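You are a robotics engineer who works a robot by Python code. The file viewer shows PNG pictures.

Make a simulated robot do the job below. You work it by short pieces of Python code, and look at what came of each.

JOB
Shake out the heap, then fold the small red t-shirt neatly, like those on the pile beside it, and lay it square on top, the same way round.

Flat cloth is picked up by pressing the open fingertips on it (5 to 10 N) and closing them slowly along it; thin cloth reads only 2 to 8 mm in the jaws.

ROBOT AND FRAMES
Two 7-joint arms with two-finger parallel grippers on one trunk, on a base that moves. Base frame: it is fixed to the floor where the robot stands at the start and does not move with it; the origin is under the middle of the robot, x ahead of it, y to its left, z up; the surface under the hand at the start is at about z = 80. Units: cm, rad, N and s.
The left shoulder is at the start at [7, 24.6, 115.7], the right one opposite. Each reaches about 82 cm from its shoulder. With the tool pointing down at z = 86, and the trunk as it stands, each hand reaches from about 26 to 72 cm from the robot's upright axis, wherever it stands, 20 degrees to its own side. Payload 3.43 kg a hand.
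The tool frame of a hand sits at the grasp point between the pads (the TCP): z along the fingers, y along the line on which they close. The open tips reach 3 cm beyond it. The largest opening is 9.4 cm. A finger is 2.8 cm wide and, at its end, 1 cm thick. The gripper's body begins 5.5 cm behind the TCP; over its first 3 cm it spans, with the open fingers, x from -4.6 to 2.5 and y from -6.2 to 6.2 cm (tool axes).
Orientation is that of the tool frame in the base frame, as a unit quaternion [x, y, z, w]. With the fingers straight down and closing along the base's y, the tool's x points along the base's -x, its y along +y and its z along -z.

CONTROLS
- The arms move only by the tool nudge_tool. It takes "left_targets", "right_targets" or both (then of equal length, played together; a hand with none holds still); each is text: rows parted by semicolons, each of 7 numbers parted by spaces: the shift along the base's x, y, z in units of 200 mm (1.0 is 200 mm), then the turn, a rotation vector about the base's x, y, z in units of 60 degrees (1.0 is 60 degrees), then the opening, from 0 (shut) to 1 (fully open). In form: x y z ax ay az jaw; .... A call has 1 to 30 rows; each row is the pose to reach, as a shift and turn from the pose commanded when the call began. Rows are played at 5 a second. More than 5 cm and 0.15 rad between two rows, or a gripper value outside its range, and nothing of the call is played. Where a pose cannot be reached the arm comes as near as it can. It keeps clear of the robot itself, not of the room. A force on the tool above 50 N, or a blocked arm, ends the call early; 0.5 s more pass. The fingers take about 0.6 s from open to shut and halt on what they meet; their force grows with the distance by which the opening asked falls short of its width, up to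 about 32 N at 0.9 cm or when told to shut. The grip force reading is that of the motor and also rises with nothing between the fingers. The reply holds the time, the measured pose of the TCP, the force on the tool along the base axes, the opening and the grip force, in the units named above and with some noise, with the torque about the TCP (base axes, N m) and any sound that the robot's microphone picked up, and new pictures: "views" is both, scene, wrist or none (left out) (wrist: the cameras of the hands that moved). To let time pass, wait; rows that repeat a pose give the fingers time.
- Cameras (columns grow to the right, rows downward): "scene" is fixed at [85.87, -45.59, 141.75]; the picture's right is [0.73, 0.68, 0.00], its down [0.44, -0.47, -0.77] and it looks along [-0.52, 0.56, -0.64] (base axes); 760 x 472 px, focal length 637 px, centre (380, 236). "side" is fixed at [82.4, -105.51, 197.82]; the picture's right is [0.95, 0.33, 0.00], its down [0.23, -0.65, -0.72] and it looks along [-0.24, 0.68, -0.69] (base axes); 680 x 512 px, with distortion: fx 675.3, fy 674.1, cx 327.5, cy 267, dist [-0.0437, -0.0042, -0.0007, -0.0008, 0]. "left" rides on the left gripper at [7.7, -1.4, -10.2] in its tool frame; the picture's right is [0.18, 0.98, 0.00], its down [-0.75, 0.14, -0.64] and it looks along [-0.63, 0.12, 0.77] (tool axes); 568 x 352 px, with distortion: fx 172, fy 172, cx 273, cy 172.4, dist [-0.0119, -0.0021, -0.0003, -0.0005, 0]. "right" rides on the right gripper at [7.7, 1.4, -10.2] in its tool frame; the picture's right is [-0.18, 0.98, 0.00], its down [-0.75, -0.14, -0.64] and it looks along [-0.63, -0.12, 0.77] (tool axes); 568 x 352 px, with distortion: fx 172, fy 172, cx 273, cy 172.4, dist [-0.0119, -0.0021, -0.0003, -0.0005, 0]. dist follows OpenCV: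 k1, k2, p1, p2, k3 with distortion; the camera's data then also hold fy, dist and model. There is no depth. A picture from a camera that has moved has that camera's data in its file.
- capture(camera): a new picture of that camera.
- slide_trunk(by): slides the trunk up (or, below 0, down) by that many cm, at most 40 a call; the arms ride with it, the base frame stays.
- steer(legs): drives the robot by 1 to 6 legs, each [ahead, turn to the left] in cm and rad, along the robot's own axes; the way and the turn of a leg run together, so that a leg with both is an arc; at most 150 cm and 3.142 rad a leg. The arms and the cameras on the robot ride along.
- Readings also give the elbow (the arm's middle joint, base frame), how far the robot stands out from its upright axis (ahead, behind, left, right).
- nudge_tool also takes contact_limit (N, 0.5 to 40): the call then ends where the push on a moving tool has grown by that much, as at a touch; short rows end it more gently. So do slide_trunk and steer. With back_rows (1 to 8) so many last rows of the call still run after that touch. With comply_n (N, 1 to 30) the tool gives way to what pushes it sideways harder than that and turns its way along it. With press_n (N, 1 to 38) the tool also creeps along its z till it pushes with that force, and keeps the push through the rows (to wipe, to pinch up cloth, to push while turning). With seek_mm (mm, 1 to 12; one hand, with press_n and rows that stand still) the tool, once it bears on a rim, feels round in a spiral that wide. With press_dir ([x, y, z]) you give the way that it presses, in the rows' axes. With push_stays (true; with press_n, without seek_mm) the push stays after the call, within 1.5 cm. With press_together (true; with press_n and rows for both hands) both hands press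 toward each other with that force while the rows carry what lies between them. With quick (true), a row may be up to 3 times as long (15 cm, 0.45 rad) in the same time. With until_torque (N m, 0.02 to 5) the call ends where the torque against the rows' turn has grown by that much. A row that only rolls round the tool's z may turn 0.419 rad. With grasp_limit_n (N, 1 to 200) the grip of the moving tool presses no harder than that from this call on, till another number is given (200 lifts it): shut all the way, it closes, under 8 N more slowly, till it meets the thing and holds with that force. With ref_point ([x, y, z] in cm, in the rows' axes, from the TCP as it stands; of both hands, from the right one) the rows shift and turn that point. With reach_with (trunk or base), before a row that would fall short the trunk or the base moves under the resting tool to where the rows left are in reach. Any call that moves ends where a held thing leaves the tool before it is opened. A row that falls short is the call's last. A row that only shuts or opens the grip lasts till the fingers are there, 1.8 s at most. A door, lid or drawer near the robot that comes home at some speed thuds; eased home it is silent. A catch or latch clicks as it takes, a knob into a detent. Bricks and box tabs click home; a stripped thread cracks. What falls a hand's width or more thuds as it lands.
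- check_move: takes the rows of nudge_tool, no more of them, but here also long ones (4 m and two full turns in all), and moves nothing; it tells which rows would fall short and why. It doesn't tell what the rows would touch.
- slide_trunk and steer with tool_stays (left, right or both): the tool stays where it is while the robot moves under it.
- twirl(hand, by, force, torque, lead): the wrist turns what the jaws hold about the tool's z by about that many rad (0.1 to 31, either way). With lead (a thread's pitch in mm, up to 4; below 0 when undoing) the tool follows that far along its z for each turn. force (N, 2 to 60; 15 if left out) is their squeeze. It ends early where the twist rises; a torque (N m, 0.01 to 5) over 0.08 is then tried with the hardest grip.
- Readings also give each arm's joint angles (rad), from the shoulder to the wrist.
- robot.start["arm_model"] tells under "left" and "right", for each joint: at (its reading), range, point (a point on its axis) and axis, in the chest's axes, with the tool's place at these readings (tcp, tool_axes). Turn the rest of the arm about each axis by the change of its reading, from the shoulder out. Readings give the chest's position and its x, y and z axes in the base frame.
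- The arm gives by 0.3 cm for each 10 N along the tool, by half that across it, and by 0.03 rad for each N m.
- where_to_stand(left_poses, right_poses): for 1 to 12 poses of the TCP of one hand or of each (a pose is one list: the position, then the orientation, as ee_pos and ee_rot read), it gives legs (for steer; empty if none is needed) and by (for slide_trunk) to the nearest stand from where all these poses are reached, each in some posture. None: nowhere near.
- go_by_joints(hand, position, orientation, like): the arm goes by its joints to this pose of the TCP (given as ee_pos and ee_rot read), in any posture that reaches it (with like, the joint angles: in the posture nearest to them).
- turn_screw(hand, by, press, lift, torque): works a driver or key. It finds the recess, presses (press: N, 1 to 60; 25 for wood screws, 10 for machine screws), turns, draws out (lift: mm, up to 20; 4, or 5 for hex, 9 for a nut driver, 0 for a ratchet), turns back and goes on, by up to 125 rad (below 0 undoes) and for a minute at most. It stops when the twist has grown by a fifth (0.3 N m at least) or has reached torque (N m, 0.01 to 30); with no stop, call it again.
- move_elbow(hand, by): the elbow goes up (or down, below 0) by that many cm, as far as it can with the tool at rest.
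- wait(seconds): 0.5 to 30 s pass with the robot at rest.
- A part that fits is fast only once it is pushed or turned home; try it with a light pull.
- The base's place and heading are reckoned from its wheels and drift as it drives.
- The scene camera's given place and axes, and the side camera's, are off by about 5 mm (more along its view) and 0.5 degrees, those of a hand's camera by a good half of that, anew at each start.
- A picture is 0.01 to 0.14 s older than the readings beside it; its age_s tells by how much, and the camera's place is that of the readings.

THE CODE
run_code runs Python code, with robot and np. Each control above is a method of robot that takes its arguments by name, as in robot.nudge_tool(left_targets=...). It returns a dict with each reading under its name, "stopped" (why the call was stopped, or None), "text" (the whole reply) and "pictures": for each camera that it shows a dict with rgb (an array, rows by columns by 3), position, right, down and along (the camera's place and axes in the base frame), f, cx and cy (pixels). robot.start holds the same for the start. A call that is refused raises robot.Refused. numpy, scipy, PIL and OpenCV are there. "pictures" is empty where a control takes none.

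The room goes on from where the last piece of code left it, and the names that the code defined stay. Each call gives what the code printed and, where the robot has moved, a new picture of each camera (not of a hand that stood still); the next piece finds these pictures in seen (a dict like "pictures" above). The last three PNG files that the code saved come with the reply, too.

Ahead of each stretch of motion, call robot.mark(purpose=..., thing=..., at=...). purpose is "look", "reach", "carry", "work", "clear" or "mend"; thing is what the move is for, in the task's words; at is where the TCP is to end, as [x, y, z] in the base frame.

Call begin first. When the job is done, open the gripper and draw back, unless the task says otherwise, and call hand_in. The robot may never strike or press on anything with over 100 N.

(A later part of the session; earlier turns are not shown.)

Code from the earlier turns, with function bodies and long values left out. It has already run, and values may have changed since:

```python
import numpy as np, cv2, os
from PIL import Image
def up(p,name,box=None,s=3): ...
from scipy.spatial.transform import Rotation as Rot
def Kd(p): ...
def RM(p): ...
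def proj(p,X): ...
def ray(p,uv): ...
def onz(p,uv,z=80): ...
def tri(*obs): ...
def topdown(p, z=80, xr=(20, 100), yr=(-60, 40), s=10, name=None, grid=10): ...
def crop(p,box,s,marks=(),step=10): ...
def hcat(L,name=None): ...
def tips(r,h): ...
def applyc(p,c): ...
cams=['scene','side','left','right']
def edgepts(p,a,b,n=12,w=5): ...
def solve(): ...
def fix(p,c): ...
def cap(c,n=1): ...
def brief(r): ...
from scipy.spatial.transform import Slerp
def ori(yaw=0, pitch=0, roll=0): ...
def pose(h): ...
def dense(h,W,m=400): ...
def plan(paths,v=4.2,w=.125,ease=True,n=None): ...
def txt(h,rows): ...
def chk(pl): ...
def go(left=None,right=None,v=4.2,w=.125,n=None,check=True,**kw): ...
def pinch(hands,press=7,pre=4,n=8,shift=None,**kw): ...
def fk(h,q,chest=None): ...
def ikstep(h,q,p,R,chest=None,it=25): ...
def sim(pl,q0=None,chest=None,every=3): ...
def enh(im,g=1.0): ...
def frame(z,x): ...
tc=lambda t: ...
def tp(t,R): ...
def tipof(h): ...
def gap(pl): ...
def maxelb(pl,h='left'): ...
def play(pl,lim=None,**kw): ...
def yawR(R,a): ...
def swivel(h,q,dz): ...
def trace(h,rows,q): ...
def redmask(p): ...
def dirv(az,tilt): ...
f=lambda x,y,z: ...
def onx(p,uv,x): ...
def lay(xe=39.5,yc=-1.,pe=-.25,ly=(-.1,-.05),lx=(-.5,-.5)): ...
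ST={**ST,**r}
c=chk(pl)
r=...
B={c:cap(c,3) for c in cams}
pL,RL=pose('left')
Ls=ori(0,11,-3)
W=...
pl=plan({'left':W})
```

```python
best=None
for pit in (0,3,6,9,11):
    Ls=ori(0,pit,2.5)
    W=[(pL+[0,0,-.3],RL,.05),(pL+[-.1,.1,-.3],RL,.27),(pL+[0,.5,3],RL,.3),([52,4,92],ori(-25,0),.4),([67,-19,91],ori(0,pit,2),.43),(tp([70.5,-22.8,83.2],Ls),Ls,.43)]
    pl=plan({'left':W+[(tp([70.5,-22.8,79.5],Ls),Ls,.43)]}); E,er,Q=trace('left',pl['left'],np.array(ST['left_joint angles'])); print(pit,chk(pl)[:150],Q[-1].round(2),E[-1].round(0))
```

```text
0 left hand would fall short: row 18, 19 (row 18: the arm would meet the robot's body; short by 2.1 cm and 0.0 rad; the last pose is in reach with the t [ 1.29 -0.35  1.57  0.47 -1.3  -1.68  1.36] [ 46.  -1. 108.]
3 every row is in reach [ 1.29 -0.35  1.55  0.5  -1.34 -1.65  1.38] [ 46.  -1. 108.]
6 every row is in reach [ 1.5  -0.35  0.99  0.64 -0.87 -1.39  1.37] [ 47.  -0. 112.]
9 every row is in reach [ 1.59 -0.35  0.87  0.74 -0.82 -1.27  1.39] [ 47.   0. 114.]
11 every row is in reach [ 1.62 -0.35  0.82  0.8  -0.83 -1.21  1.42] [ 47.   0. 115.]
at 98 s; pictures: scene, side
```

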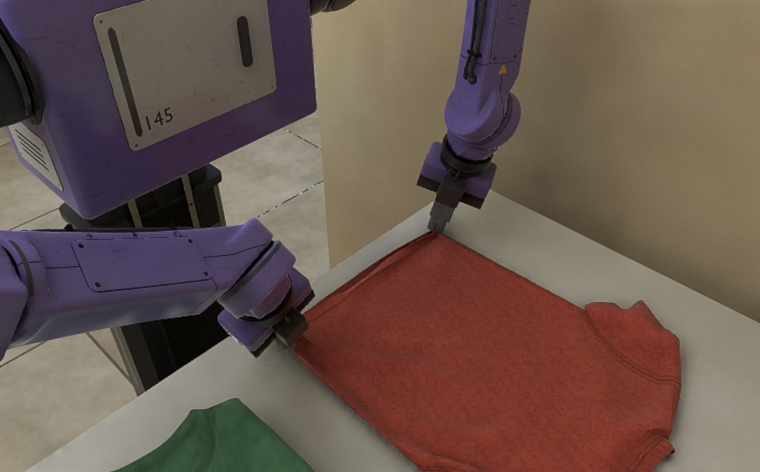

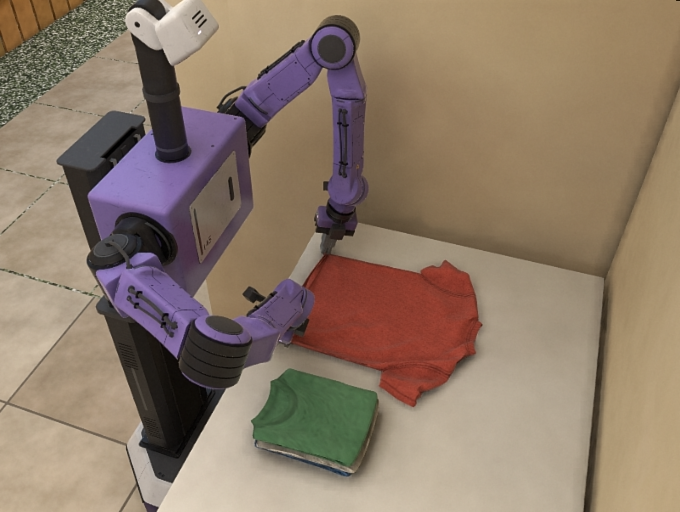

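```python
Ls=ori(0,7,2.5)
robot.mark(purpose='clear',thing='left hem corner of the red t-shirt',at=list(pL+[0,.5,3]))
r=play({'left':[(pL+[0,0,-.3],RL,0.),(pL+[-.1,.1,-.3],RL,.27),(pL+[-.1,.2,0],RL,.27),(pL+[0,.5,2.5],RL,.27)]},quiet=True)
robot.mark(purpose='reach',thing='right sleeve of the red t-shirt',at=list(tp([70.5,-22.8,80],Ls)))
r=go(left=[([52,4,92],ori(-25,0),.4),([67,-19,91],ori(0,7,2),.43),(tp([70.5,-22.8,83.2],Ls),Ls,.43)])
B={c:cap(c,2) for c in cams}
hcat([crop(B['left'],(180,30,380,200),4,step=20),topdown(B['left'],80.3,(58,80),(-32,-10),30,grid=2)],'a.png');
```

```text
["left joints allow a turn about the tool's z of: [3.316, -2.967]"]
t 103.8 stopped None
left [70.1, -22.97, 86.12] [0.0, 0.998, 0.022, 0.058] F [0.6, -0.1, 0.1] w 4.0 gf 0.1 elb [46.9, -0.7, 117.4] q [1.716, -0.389, 0.745, 0.757, -0.546, -1.288, 1.318]
right [40.96, -16.8, 83.86] [-0.02, 0.976, 0.167, -0.135] F [-1.2, 0.8, -0.3] w 0.28 gf 14.4 elb [46.1, -51.2, 119.2] q [1.778, 0.583, 0.883, 2.25, -1.22, -0.805, 1.587]
[13.95, -12.49, 0.0] [60.0, 27.0, 32.0, 46.0] [13.83, -12.49, 115.81]
["left joints allow a turn about the tool's z of: [4.538, -0.349]"]
at 104 s; pictures: scene, left, side, a.png
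```

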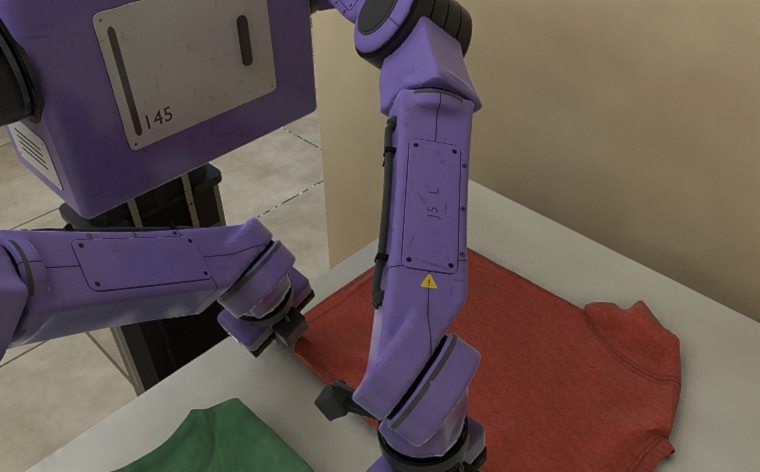

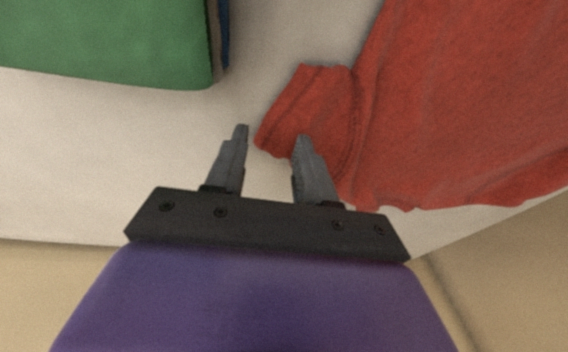

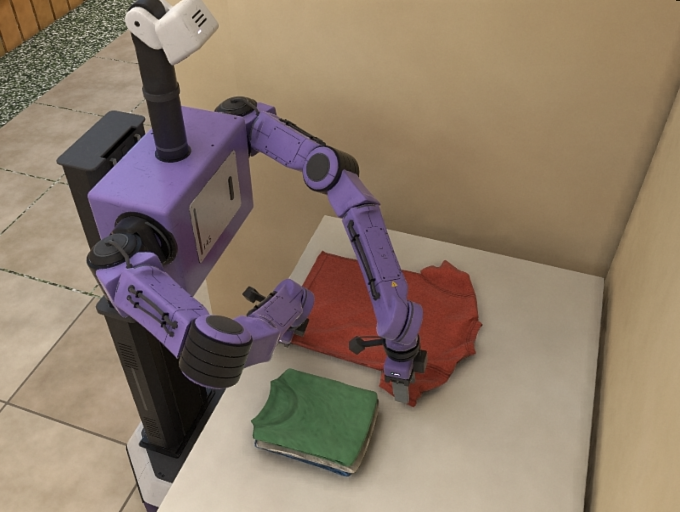

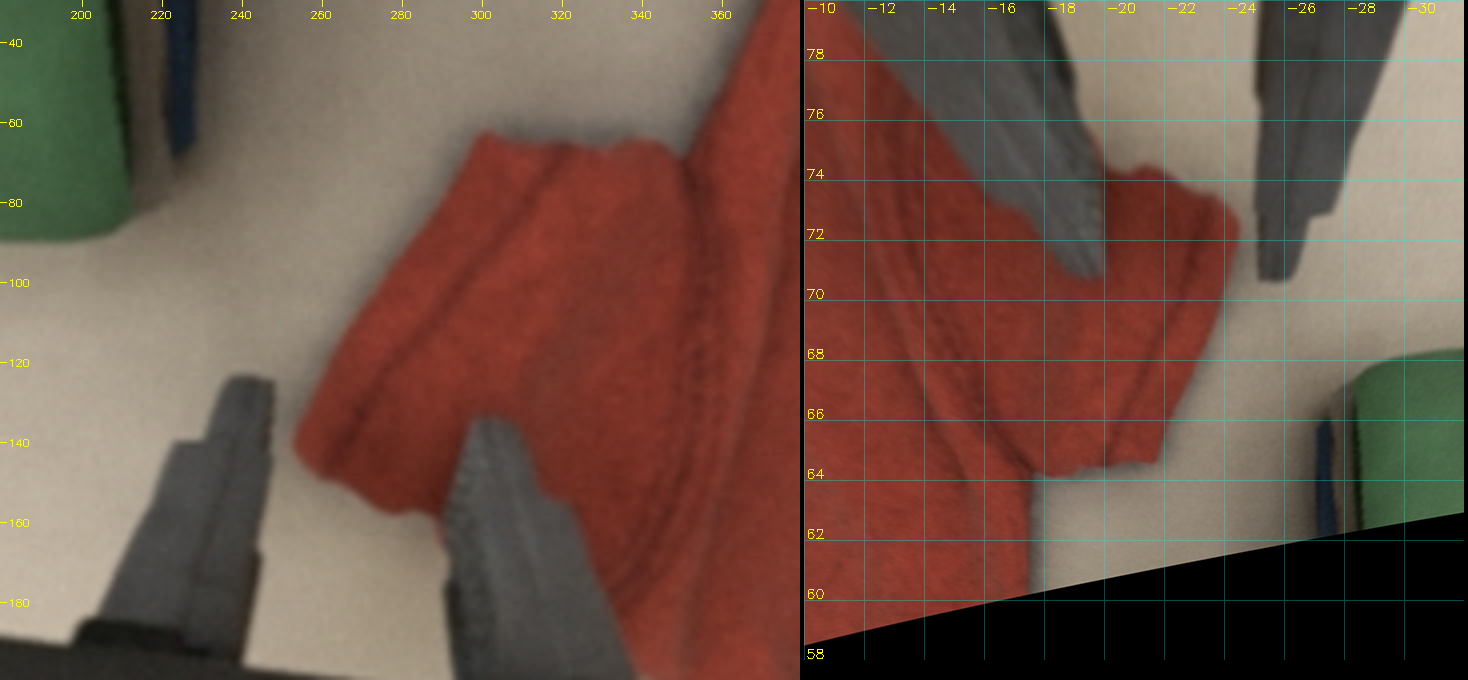

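```python
r=go(left=[(tp([70.5,-22.8,80.7],Ls),Ls,.43)],v=1.5,quiet=True)
r=pinch(['left'],6,pre=3,n=5,shift={'left':[0,1.5,0]})
print(tipof('left'))
B={c:cap(c,2) for c in ('left','side')}
hcat([crop(B['left'],(180,30,380,200),4,step=20),crop(B['side'],(360,340,460,420),7,step=20)],'a.png');
```

```text
["left joints allow a turn about the tool's z of: [4.363, -1.571]"]
t 107.2 stopped None
left [70.24, -21.47, 83.31] [0.001, 0.998, 0.023, 0.062] F [0.4, -2.1, 5.0] w 0.36 gf 28.2 elb [47.7, 0.8, 115.5] q [1.639, -0.325, 0.819, 0.789, -0.717, -1.262, 1.346]
right [40.94, -16.8, 83.87] [-0.02, 0.976, 0.167, -0.135] F [-0.4, 0.0, 0.3] w 0.28 gf 13.9 elb [46.0, -51.3, 118.9] q [1.77, 0.592, 0.894, 2.251, -1.222, -0.817, 1.592]
[13.95, -12.49, 0.0] [60.0, 27.0, 32.0, 46.0] [13.8, -12.49, 115.73]
["left joints allow a turn about the tool's z of: [4.363, -1.745]"]
[ 70.61125367 -21.3326999   80.33622809]
at 107 s; pictures: scene, left, side, a.png
```

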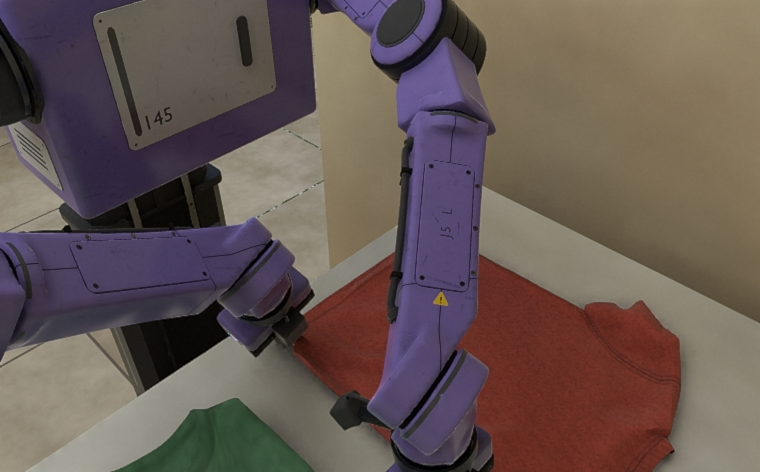

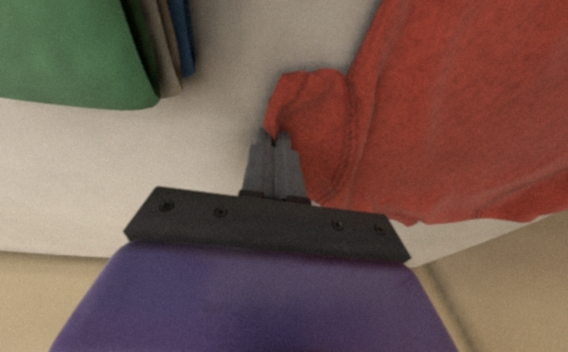

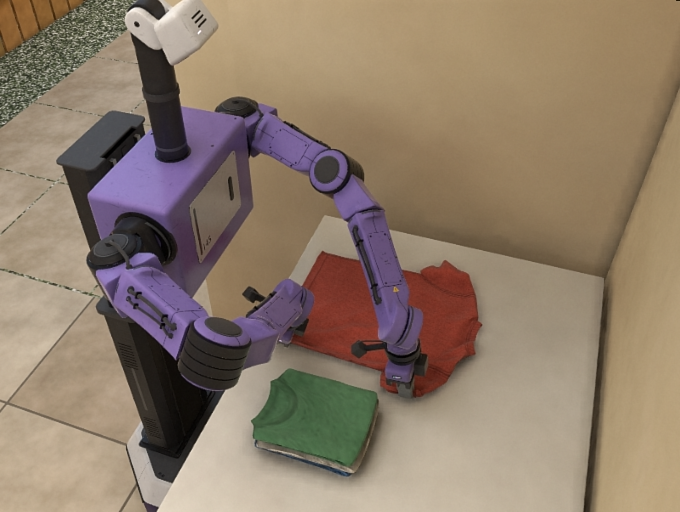

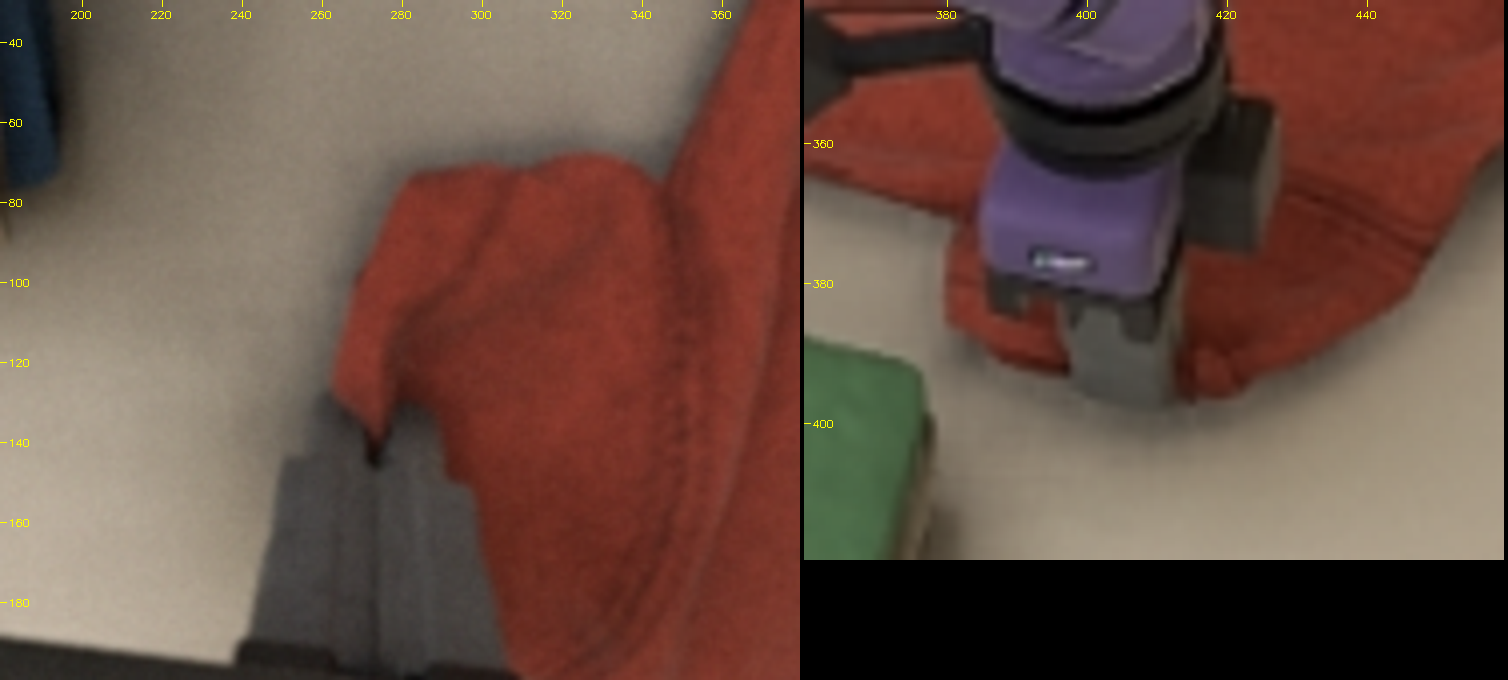

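```python
def arc(h,end,H,Rend,n=6):
    t0=tipof(h);R0=pose(h)[1];sl=Slerp([0,1],Rot.concatenate([R0,Rend]));W=[];end=np.array(end,float)
    for i in range(1,n+1):
        a=np.pi*i/n;s=(1-np.cos(a))/2;t=t0+(end-t0)*s;t[2]+=H*np.sin(a);R=sl(i/n);W.append((tp(t,R),R,0))
    return W
WL=arc('left',[70.9,-.8,82.2],8,ori(0,3,-28)); WR=arc('right',[39.9,-5.5,81.9],3.8,frame([-.25,-.3,-.9],[-1,0,0]))
pl=plan({'left':WL,'right':WR},v=2.4); c=chk(pl); print(c,maxelb(pl),len(pl['left']))
robot.mark(purpose='work',thing='fold the right side of the red t-shirt in',at=list(WL[-1][0]))
if 'every row' in c:
    r=play(pl)
    B={c:cap(c,2) for c in cams}
    hcat([topdown(B[c],80.8,(33,87),(-22,24),13,grid=5) for c in ('side','scene','left')],'a.png');
```

```text
every row is in reach 27.352001907576003 14
NOT MOVED: left elbow to 27.352001907576003
at 107 s; pictures: scene, side, a.png
```

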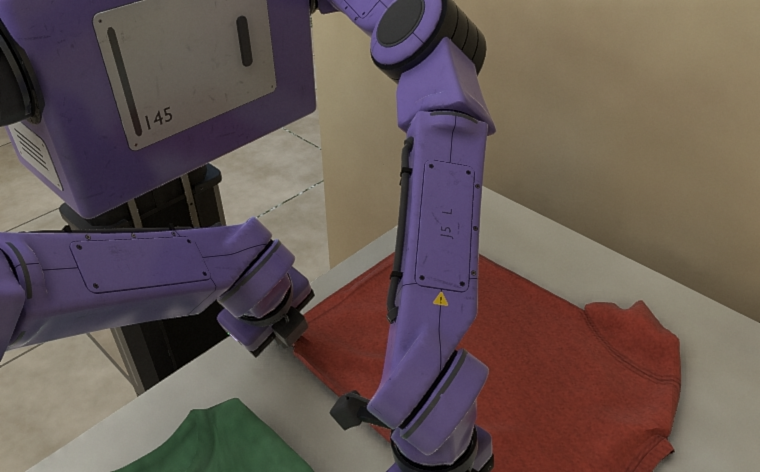

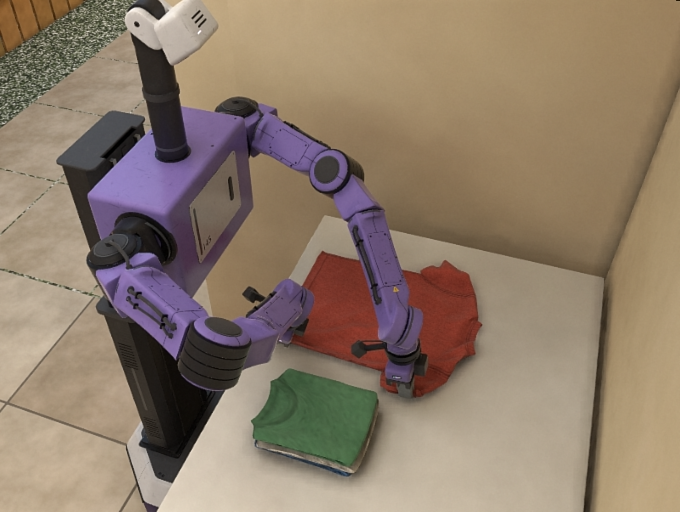

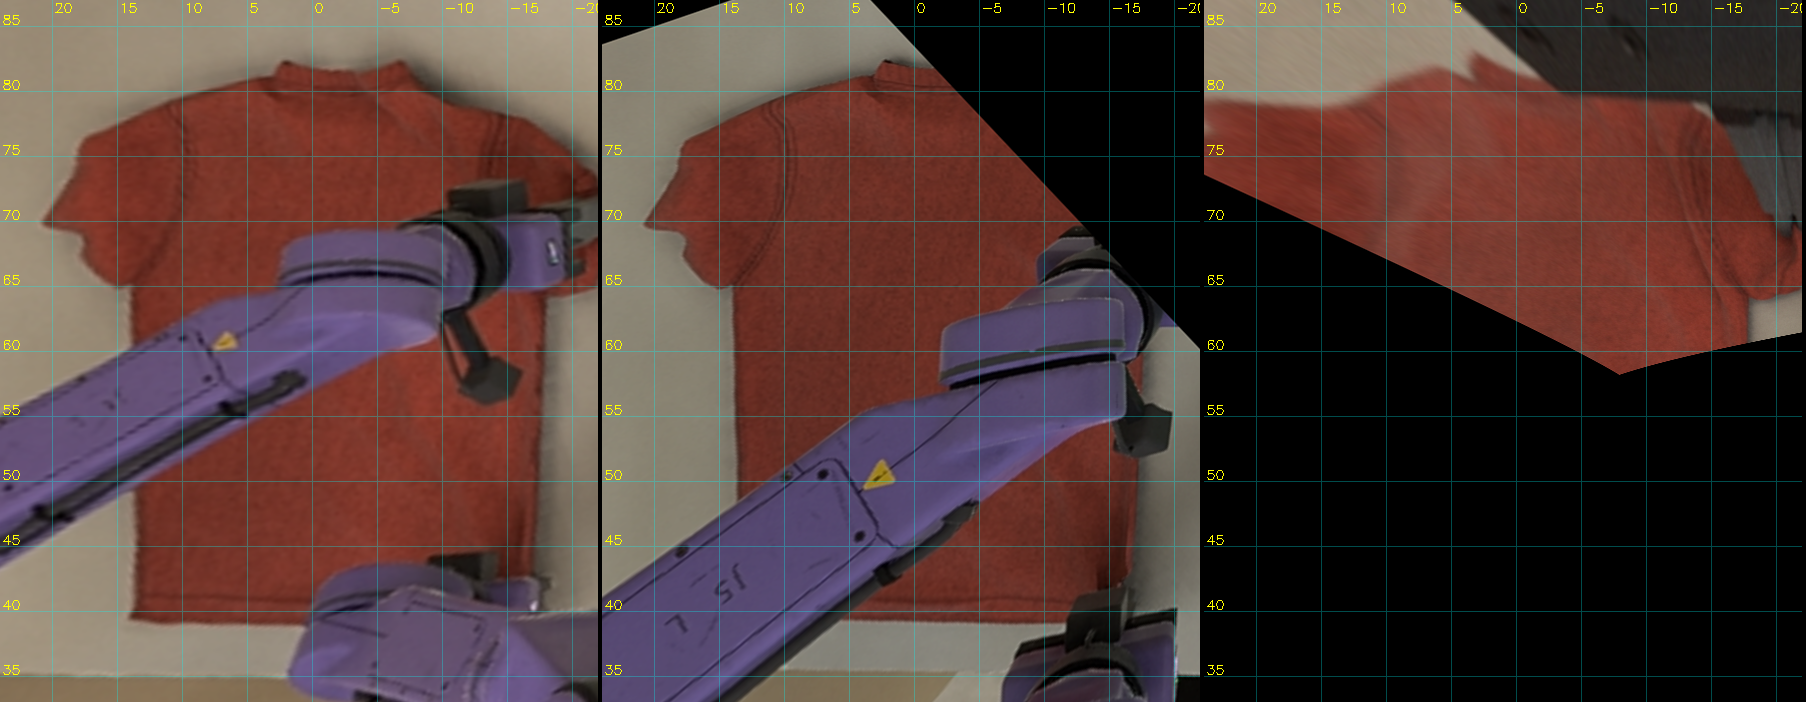

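```python
WL=arc('left',[70.9,-.8,82.2],8,ori(0,3,-20)); WR=arc('right',[39.9,-5.5,81.9],3.8,frame([-.25,-.3,-.9],[-1,0,0]))
pl=plan({'left':WL,'right':WR},v=2.4); print(maxelb(pl),len(pl['left']))
robot.mark(purpose='work',thing='fold the right side of the red t-shirt in',at=list(WL[-1][0]))
r=play(pl)
B={c:cap(c,2) for c in cams}
hcat([topdown(B[c],80.8,(33,87),(-22,24),13,grid=5) for c in ('side','scene','left')],'a.png');
```

```text
25.277920917491542 14
t 111.0 stopped None
left [70.79, 0.3, 84.75] [0.0, 0.984, -0.175, 0.028] F [-1.0, -1.2, 0.6] w 0.36 gf 27.9 elb [46.7, 25.3, 118.5] q [1.751, 0.552, 0.92, 1.44, -0.773, -0.915, 0.829]
right [40.67, -4.56, 84.65] [0.019, 0.979, -0.158, -0.127] F [-0.2, 0.6, 1.5] w 0.28 gf 14.2 elb [47.3, -26.4, 121.1] q [1.831, -0.29, 1.009, 1.614, -0.548, -1.463, 2.049]
[13.95, -12.49, 0.0] [62.0, 27.0, 46.0, 31.0] [13.85, -12.46, 115.66]
["left joints allow a turn about the tool's z of: [4.014, -3.142]", "right joints allow a turn about the tool's z of: [0.524, -5.934]"]
at 111 s; pictures: scene, right, left, side, a.png
```

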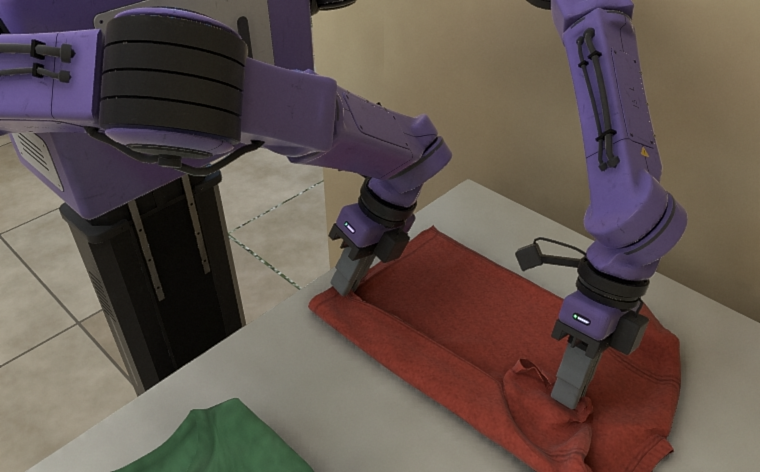

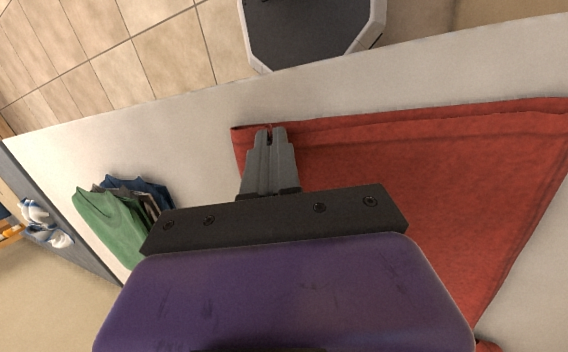

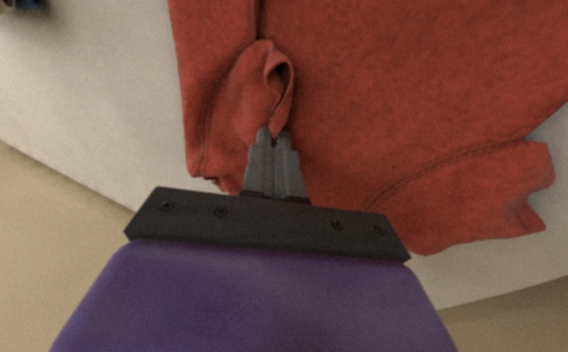

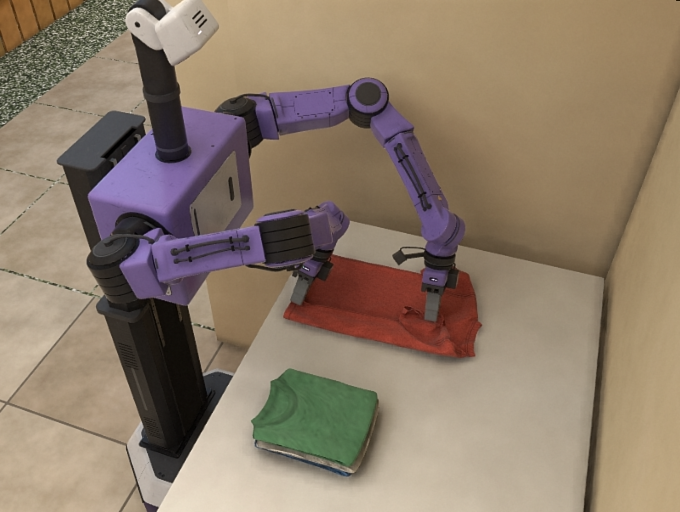

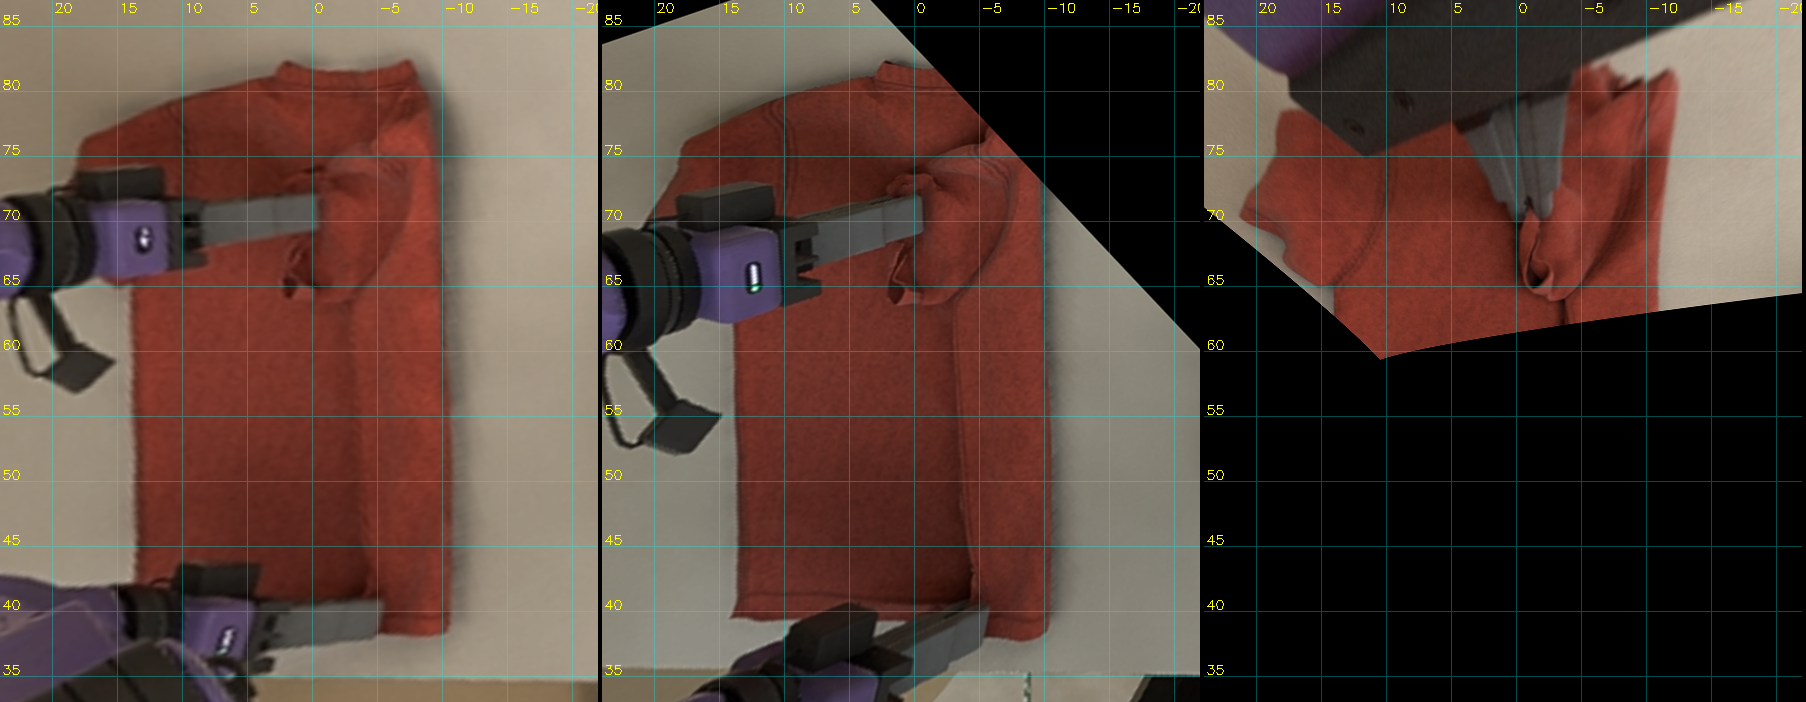

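```python
print('shoulder fold',tri((B['left'],(191,178)),(B['side'],(476,356))))
print('hem fold',tri((B['right'],(232,128)),(B['side'],(284,317)),(B['scene'],(308,306))))
print('L hem',tri((B['side'],(323,253)),(B['scene'],(433,226))))
print('L sleeve pts',tri((B['side'],(445,260)),(B['scene'],(641,300)),(B['left'],(553,180))),tri((B['side'],(468,274)),(B['scene'],(679,338)),(B['left'],(545,228))))
pL,RL=pose('left');pR,RR=pose('right')
for x,pit,rol in [(41.3,0,0),(41.3,-8,0),(41.3,-15,0),(42,-8,6)]:
    Rr=ori(0,pit,rol); Lq=ori(0,0,0)
    pl=plan({'right':[(pR+[0,2,3],RR,.3),([42,8,90],Rr,.43),(tp([x,13,80],Rr),Rr,.43)],'left':[(pL+[0,2,3],RL,.3),([71,12,90],Lq,.43),(tp([72,19,80],Lq),Lq,.43)]})
    E,er,Q=trace('right',pl['right'],np.array(ST['right_joint angles'])); print(x,pit,rol,chk(pl)[:260],Q[-1].round(2),E[-1].round(0),er,maxelb(pl))
```

```text
shoulder fold (array([ 81.7 , -10.15,  82.45]), [1.44, 1.44])
hem fold (array([ 38.58, -10.17,  80.78]), [0.03, 0.08, 0.09])
L hem (array([39.99, 13.41, 80.96]), [0.26, 0.26])
L sleeve pts (array([68.85, 25.82, 75.26]), [0.73, 0.82, 1.2]) (array([74.82, 28.27, 72.48]), [1.75, 1.2, 2.77])
41.3 0 0 right hand would fall short: row 7, 8, 9 (row 7: the arm would meet the robot's body; short by 2.1 cm and 0.0 rad; no clear posture reaches the last pose from here; it does with the tool turned by [0.262, 0.0, 0.0] rad about the base axes; with reach_with the  [ 1.09 -0.35  1.5   1.35 -1.47 -1.82  2.29] [ 44. -24. 103.] 3.904681619561668 28.506590326511358
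41.3 -8 0 right hand would fall short: row 6, 7, 8 (row 6: the arm would meet the robot's body; short by 1.5 cm and 0.0 rad; no clear posture reaches the last pose from here; it does with the tool turned by [0.262, 0.0, -0.035] rad about the base axes; with reach_with t [ 0.92 -0.35  1.68  1.2  -1.47 -2.03  2.29] [ 42. -24. 100.] 5.431820005265163 28.53102178442778
41.3 -15 0 right hand would fall short: row 6, 7, 8 (row 6: the arm would meet the robot's body; short by 1.6 cm and 0.0 rad; no clear posture reaches the last pose from here; it does with the tool turned by [0.244, 0.0, -0.07] rad about the base axes; with reach_with th [ 0.92 -0.35  1.73  1.16 -1.38 -2.01  2.21] [ 42. -24. 100.] 4.694194189156395 28.53102178442778
42 -8 6 right hand would fall short: row 8, 9 (row 8: the arm would meet the robot's body; short by 0.9 cm and 0.0 rad; the last pose is in reach with the trunk moved by -15.0 cm; with reach_with the robot looks for a place from which the rows are in reach) [ 1.15 -0.35  1.47  1.22 -1.33 -1.66  2.15] [ 45. -24. 105.] 2.507889716439496 28.507122218612857
at 111 s; pictures: scene, side
```

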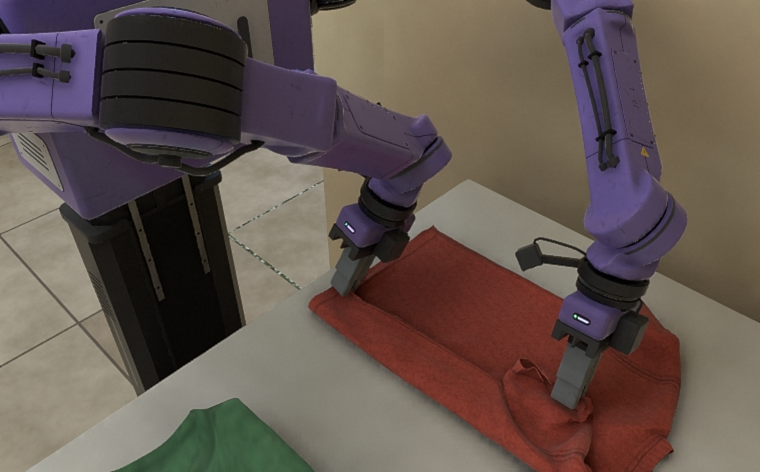

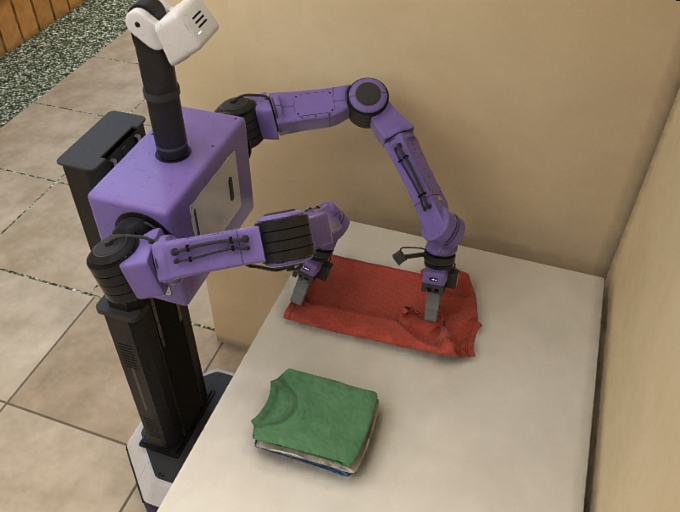

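```python
Lq=ori(0,3,-8); Rq=frame([-.2,-.1,-.95],[-1,0,0])
sl=lambda a,b,t:Slerp([0,1],Rot.concatenate([a,b]))(t)
pl={'left':[(pL+[0,.2,-.3],RL,0.),(pL+[0,.4,-.4],RL,.28),(pL+[0,1.5,-.5],RL,.28),(pL+[0,3.2,-.4],sl(RL,Lq,.25),.28),(pL+[0,4.5,1.2],sl(RL,Lq,.5),.28),(pL+[0,5,4.5],sl(RL,Lq,.8),.35),(pL+[0,5,7],Lq,.43)],
    'right':[(pR+[0,.2,-.2],RR,0.),(pR+[0,.4,-.2],RR,.22),(pR+[0,1.2,-.1],RR,.22),(pR+[0,2.2,.6],sl(RR,Rq,.25),.22),(pR+[.5,2.5,2.5],sl(RR,Rq,.5),.28),(pR+[1.5,2.5,5],sl(RR,Rq,.8),.35),(pR+[2.5,2.5,7],Rq,.43)]}
print(maxelb(pl))
robot.mark(purpose='clear',thing='right side of the red t-shirt',at=list(pL+[0,5,7]))
r=play(pl,lim=27.3)
B={c:cap(c,2) for c in cams}
hcat([topdown(B[c],80.8,(33,87),(-22,24),13,grid=5) for c in ('side','scene','left')],'a.png');
```

```text
26.606261915969114
t 113.3 stopped None
left [70.87, 5.28, 91.85] [0.004, 0.997, -0.07, 0.023] F [-0.1, -0.7, 0.0] w 4.08 gf 0.1 elb [45.1, 26.1, 124.0] q [1.976, 0.576, 0.843, 1.511, -0.752, -1.175, 0.986]
right [43.21, -2.06, 91.66] [0.005, 0.993, -0.052, -0.102] F [-0.2, 0.4, -0.2] w 4.08 gf 0.1 elb [48.4, -31.1, 122.9] q [1.862, -0.112, 1.21, 1.703, -0.654, -1.473, 2.056]
[13.95, -12.49, 0.0] [62.0, 27.0, 47.0, 31.0] [13.84, -12.48, 115.73]
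["left joints allow a turn about the tool's z of: [4.189, -2.967]", "right joints allow a turn about the tool's z of: [1.222, -5.934]"]
at 113 s; pictures: scene, right, left, side, a.png
```

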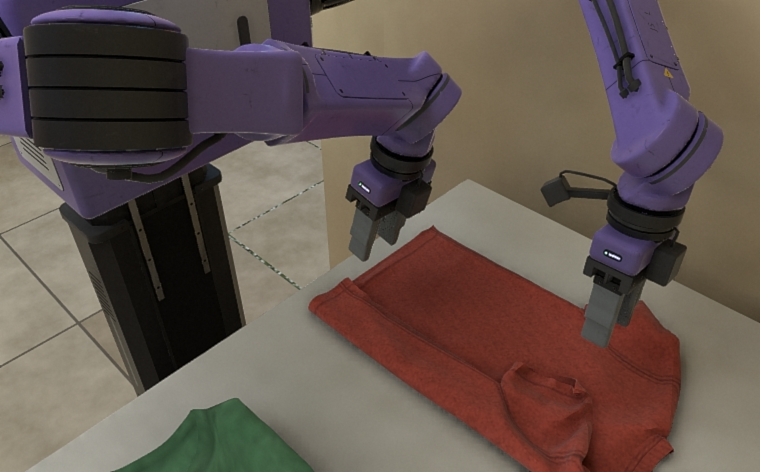

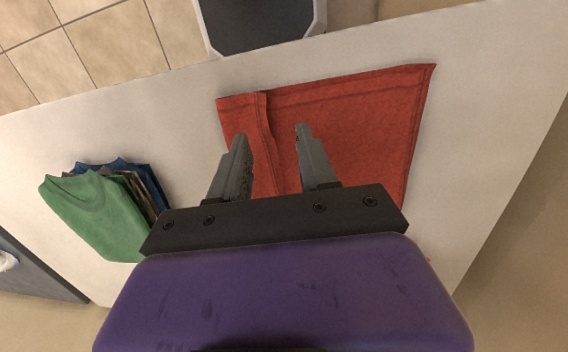

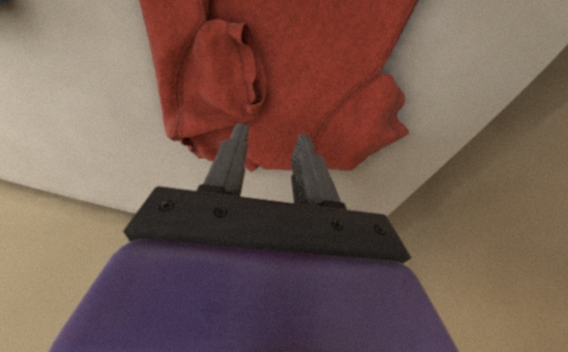

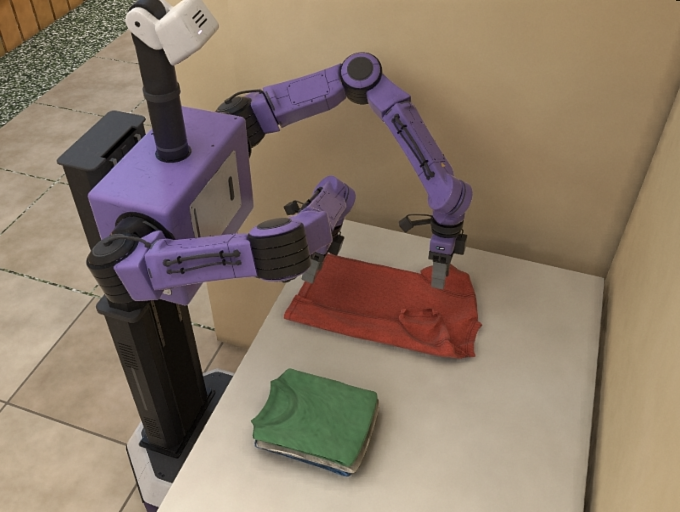

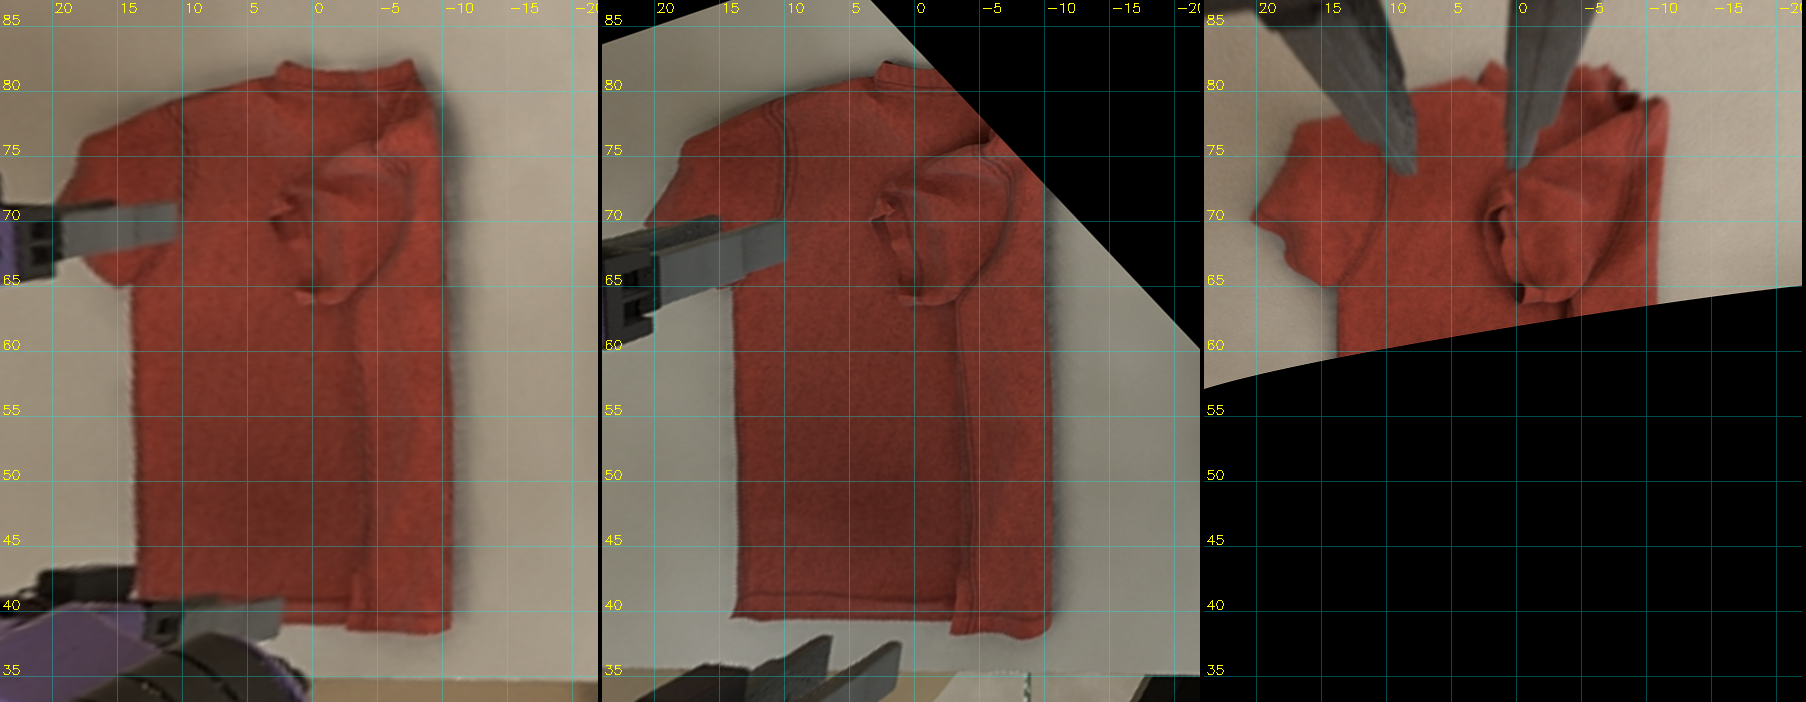

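```python
q0=swivel('left',ST['left_joint angles'],15); print(fk('left',q0)[2][3])
robot.mark(purpose='reach',thing='left sleeve and left hem corner of the red t-shirt',at=[72,18.5,83])
r=robot.move_elbow(hand='left',by=8.5); ST={**ST,**r}; e=np.array(r['left_elbow']); print(e)
th=.25; ye=-12.49+(e[0]-13.9)*np.sin(th)+(e[1]+12.49)*np.cos(th); print(ye)
if ye<24:
    r=robot.steer(legs=[[0,th]]); ST={**ST,**r}; brief(r)
```

```text
[ 44.59806523  10.60286962 132.47123059]
[ 44.9  14.3 132. ]
21.13668651451838
t 116.3 stopped None
left [64.74, 18.82, 91.79] [-0.12, 0.99, -0.066, 0.031] F [-0.4, -0.3, -0.4] w 4.08 gf 0.0 elb [37.3, 21.2, 131.9] q [2.265, 0.099, 0.209, 1.51, 0.093, -0.841, 0.361]
right [39.72, 4.86, 91.63] [-0.119, 0.986, -0.064, -0.095] F [-1.0, 0.9, 1.0] w 4.08 gf 0.1 elb [51.9, -22.0, 122.9] q [1.864, -0.113, 1.21, 1.702, -0.654, -1.473, 2.058]
[14.15, -12.65, 0.247] [62.0, 27.0, 33.0, 31.0] [13.88, -12.52, 115.7]
at 116 s; pictures: scene, right, left, side
```

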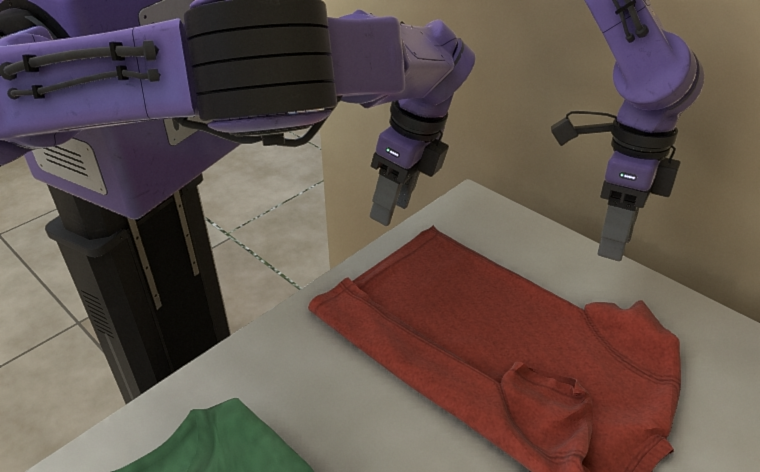

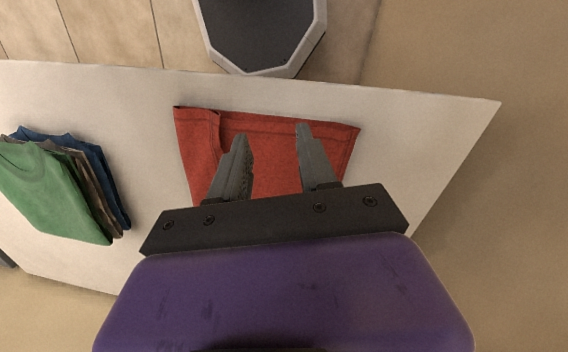

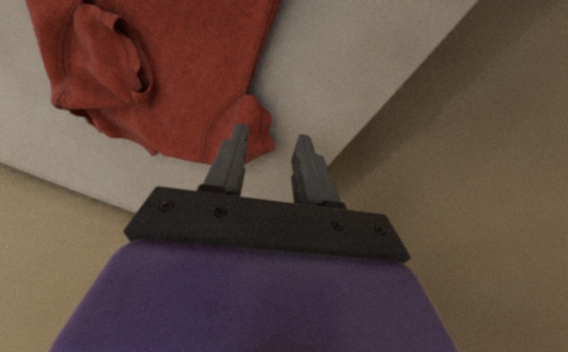

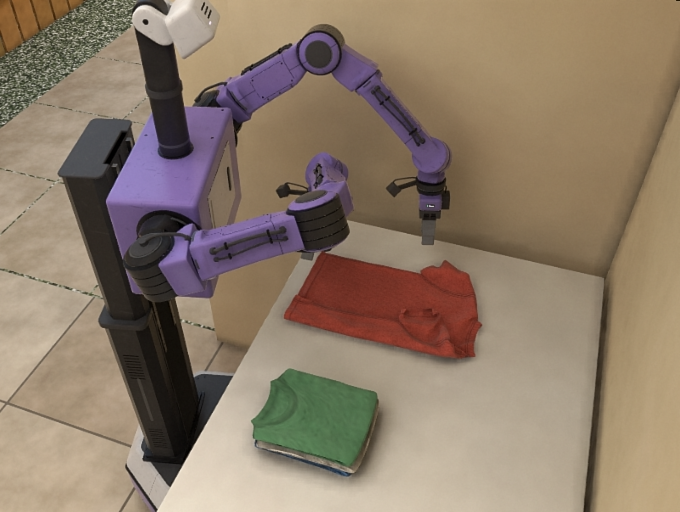

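```python
B={c:cap(c,3) for c in cams}
a=hcat([topdown(B[c],81,(60,84),(4,26),24,grid=2) for c in ('side','scene','left')])
b=hcat([topdown(B[c],80.6,(34,52),(0,22),24,grid=2) for c in ('side','scene','right')])
Image.fromarray(np.vstack([a,b])).save('a.png')
hcat([crop(B['left'],(190,70,300,180),6),crop(B['scene'],(570,280,700,400),5.5)],'b.png');
```

```text
at 116 s; pictures: a.png, b.png
```

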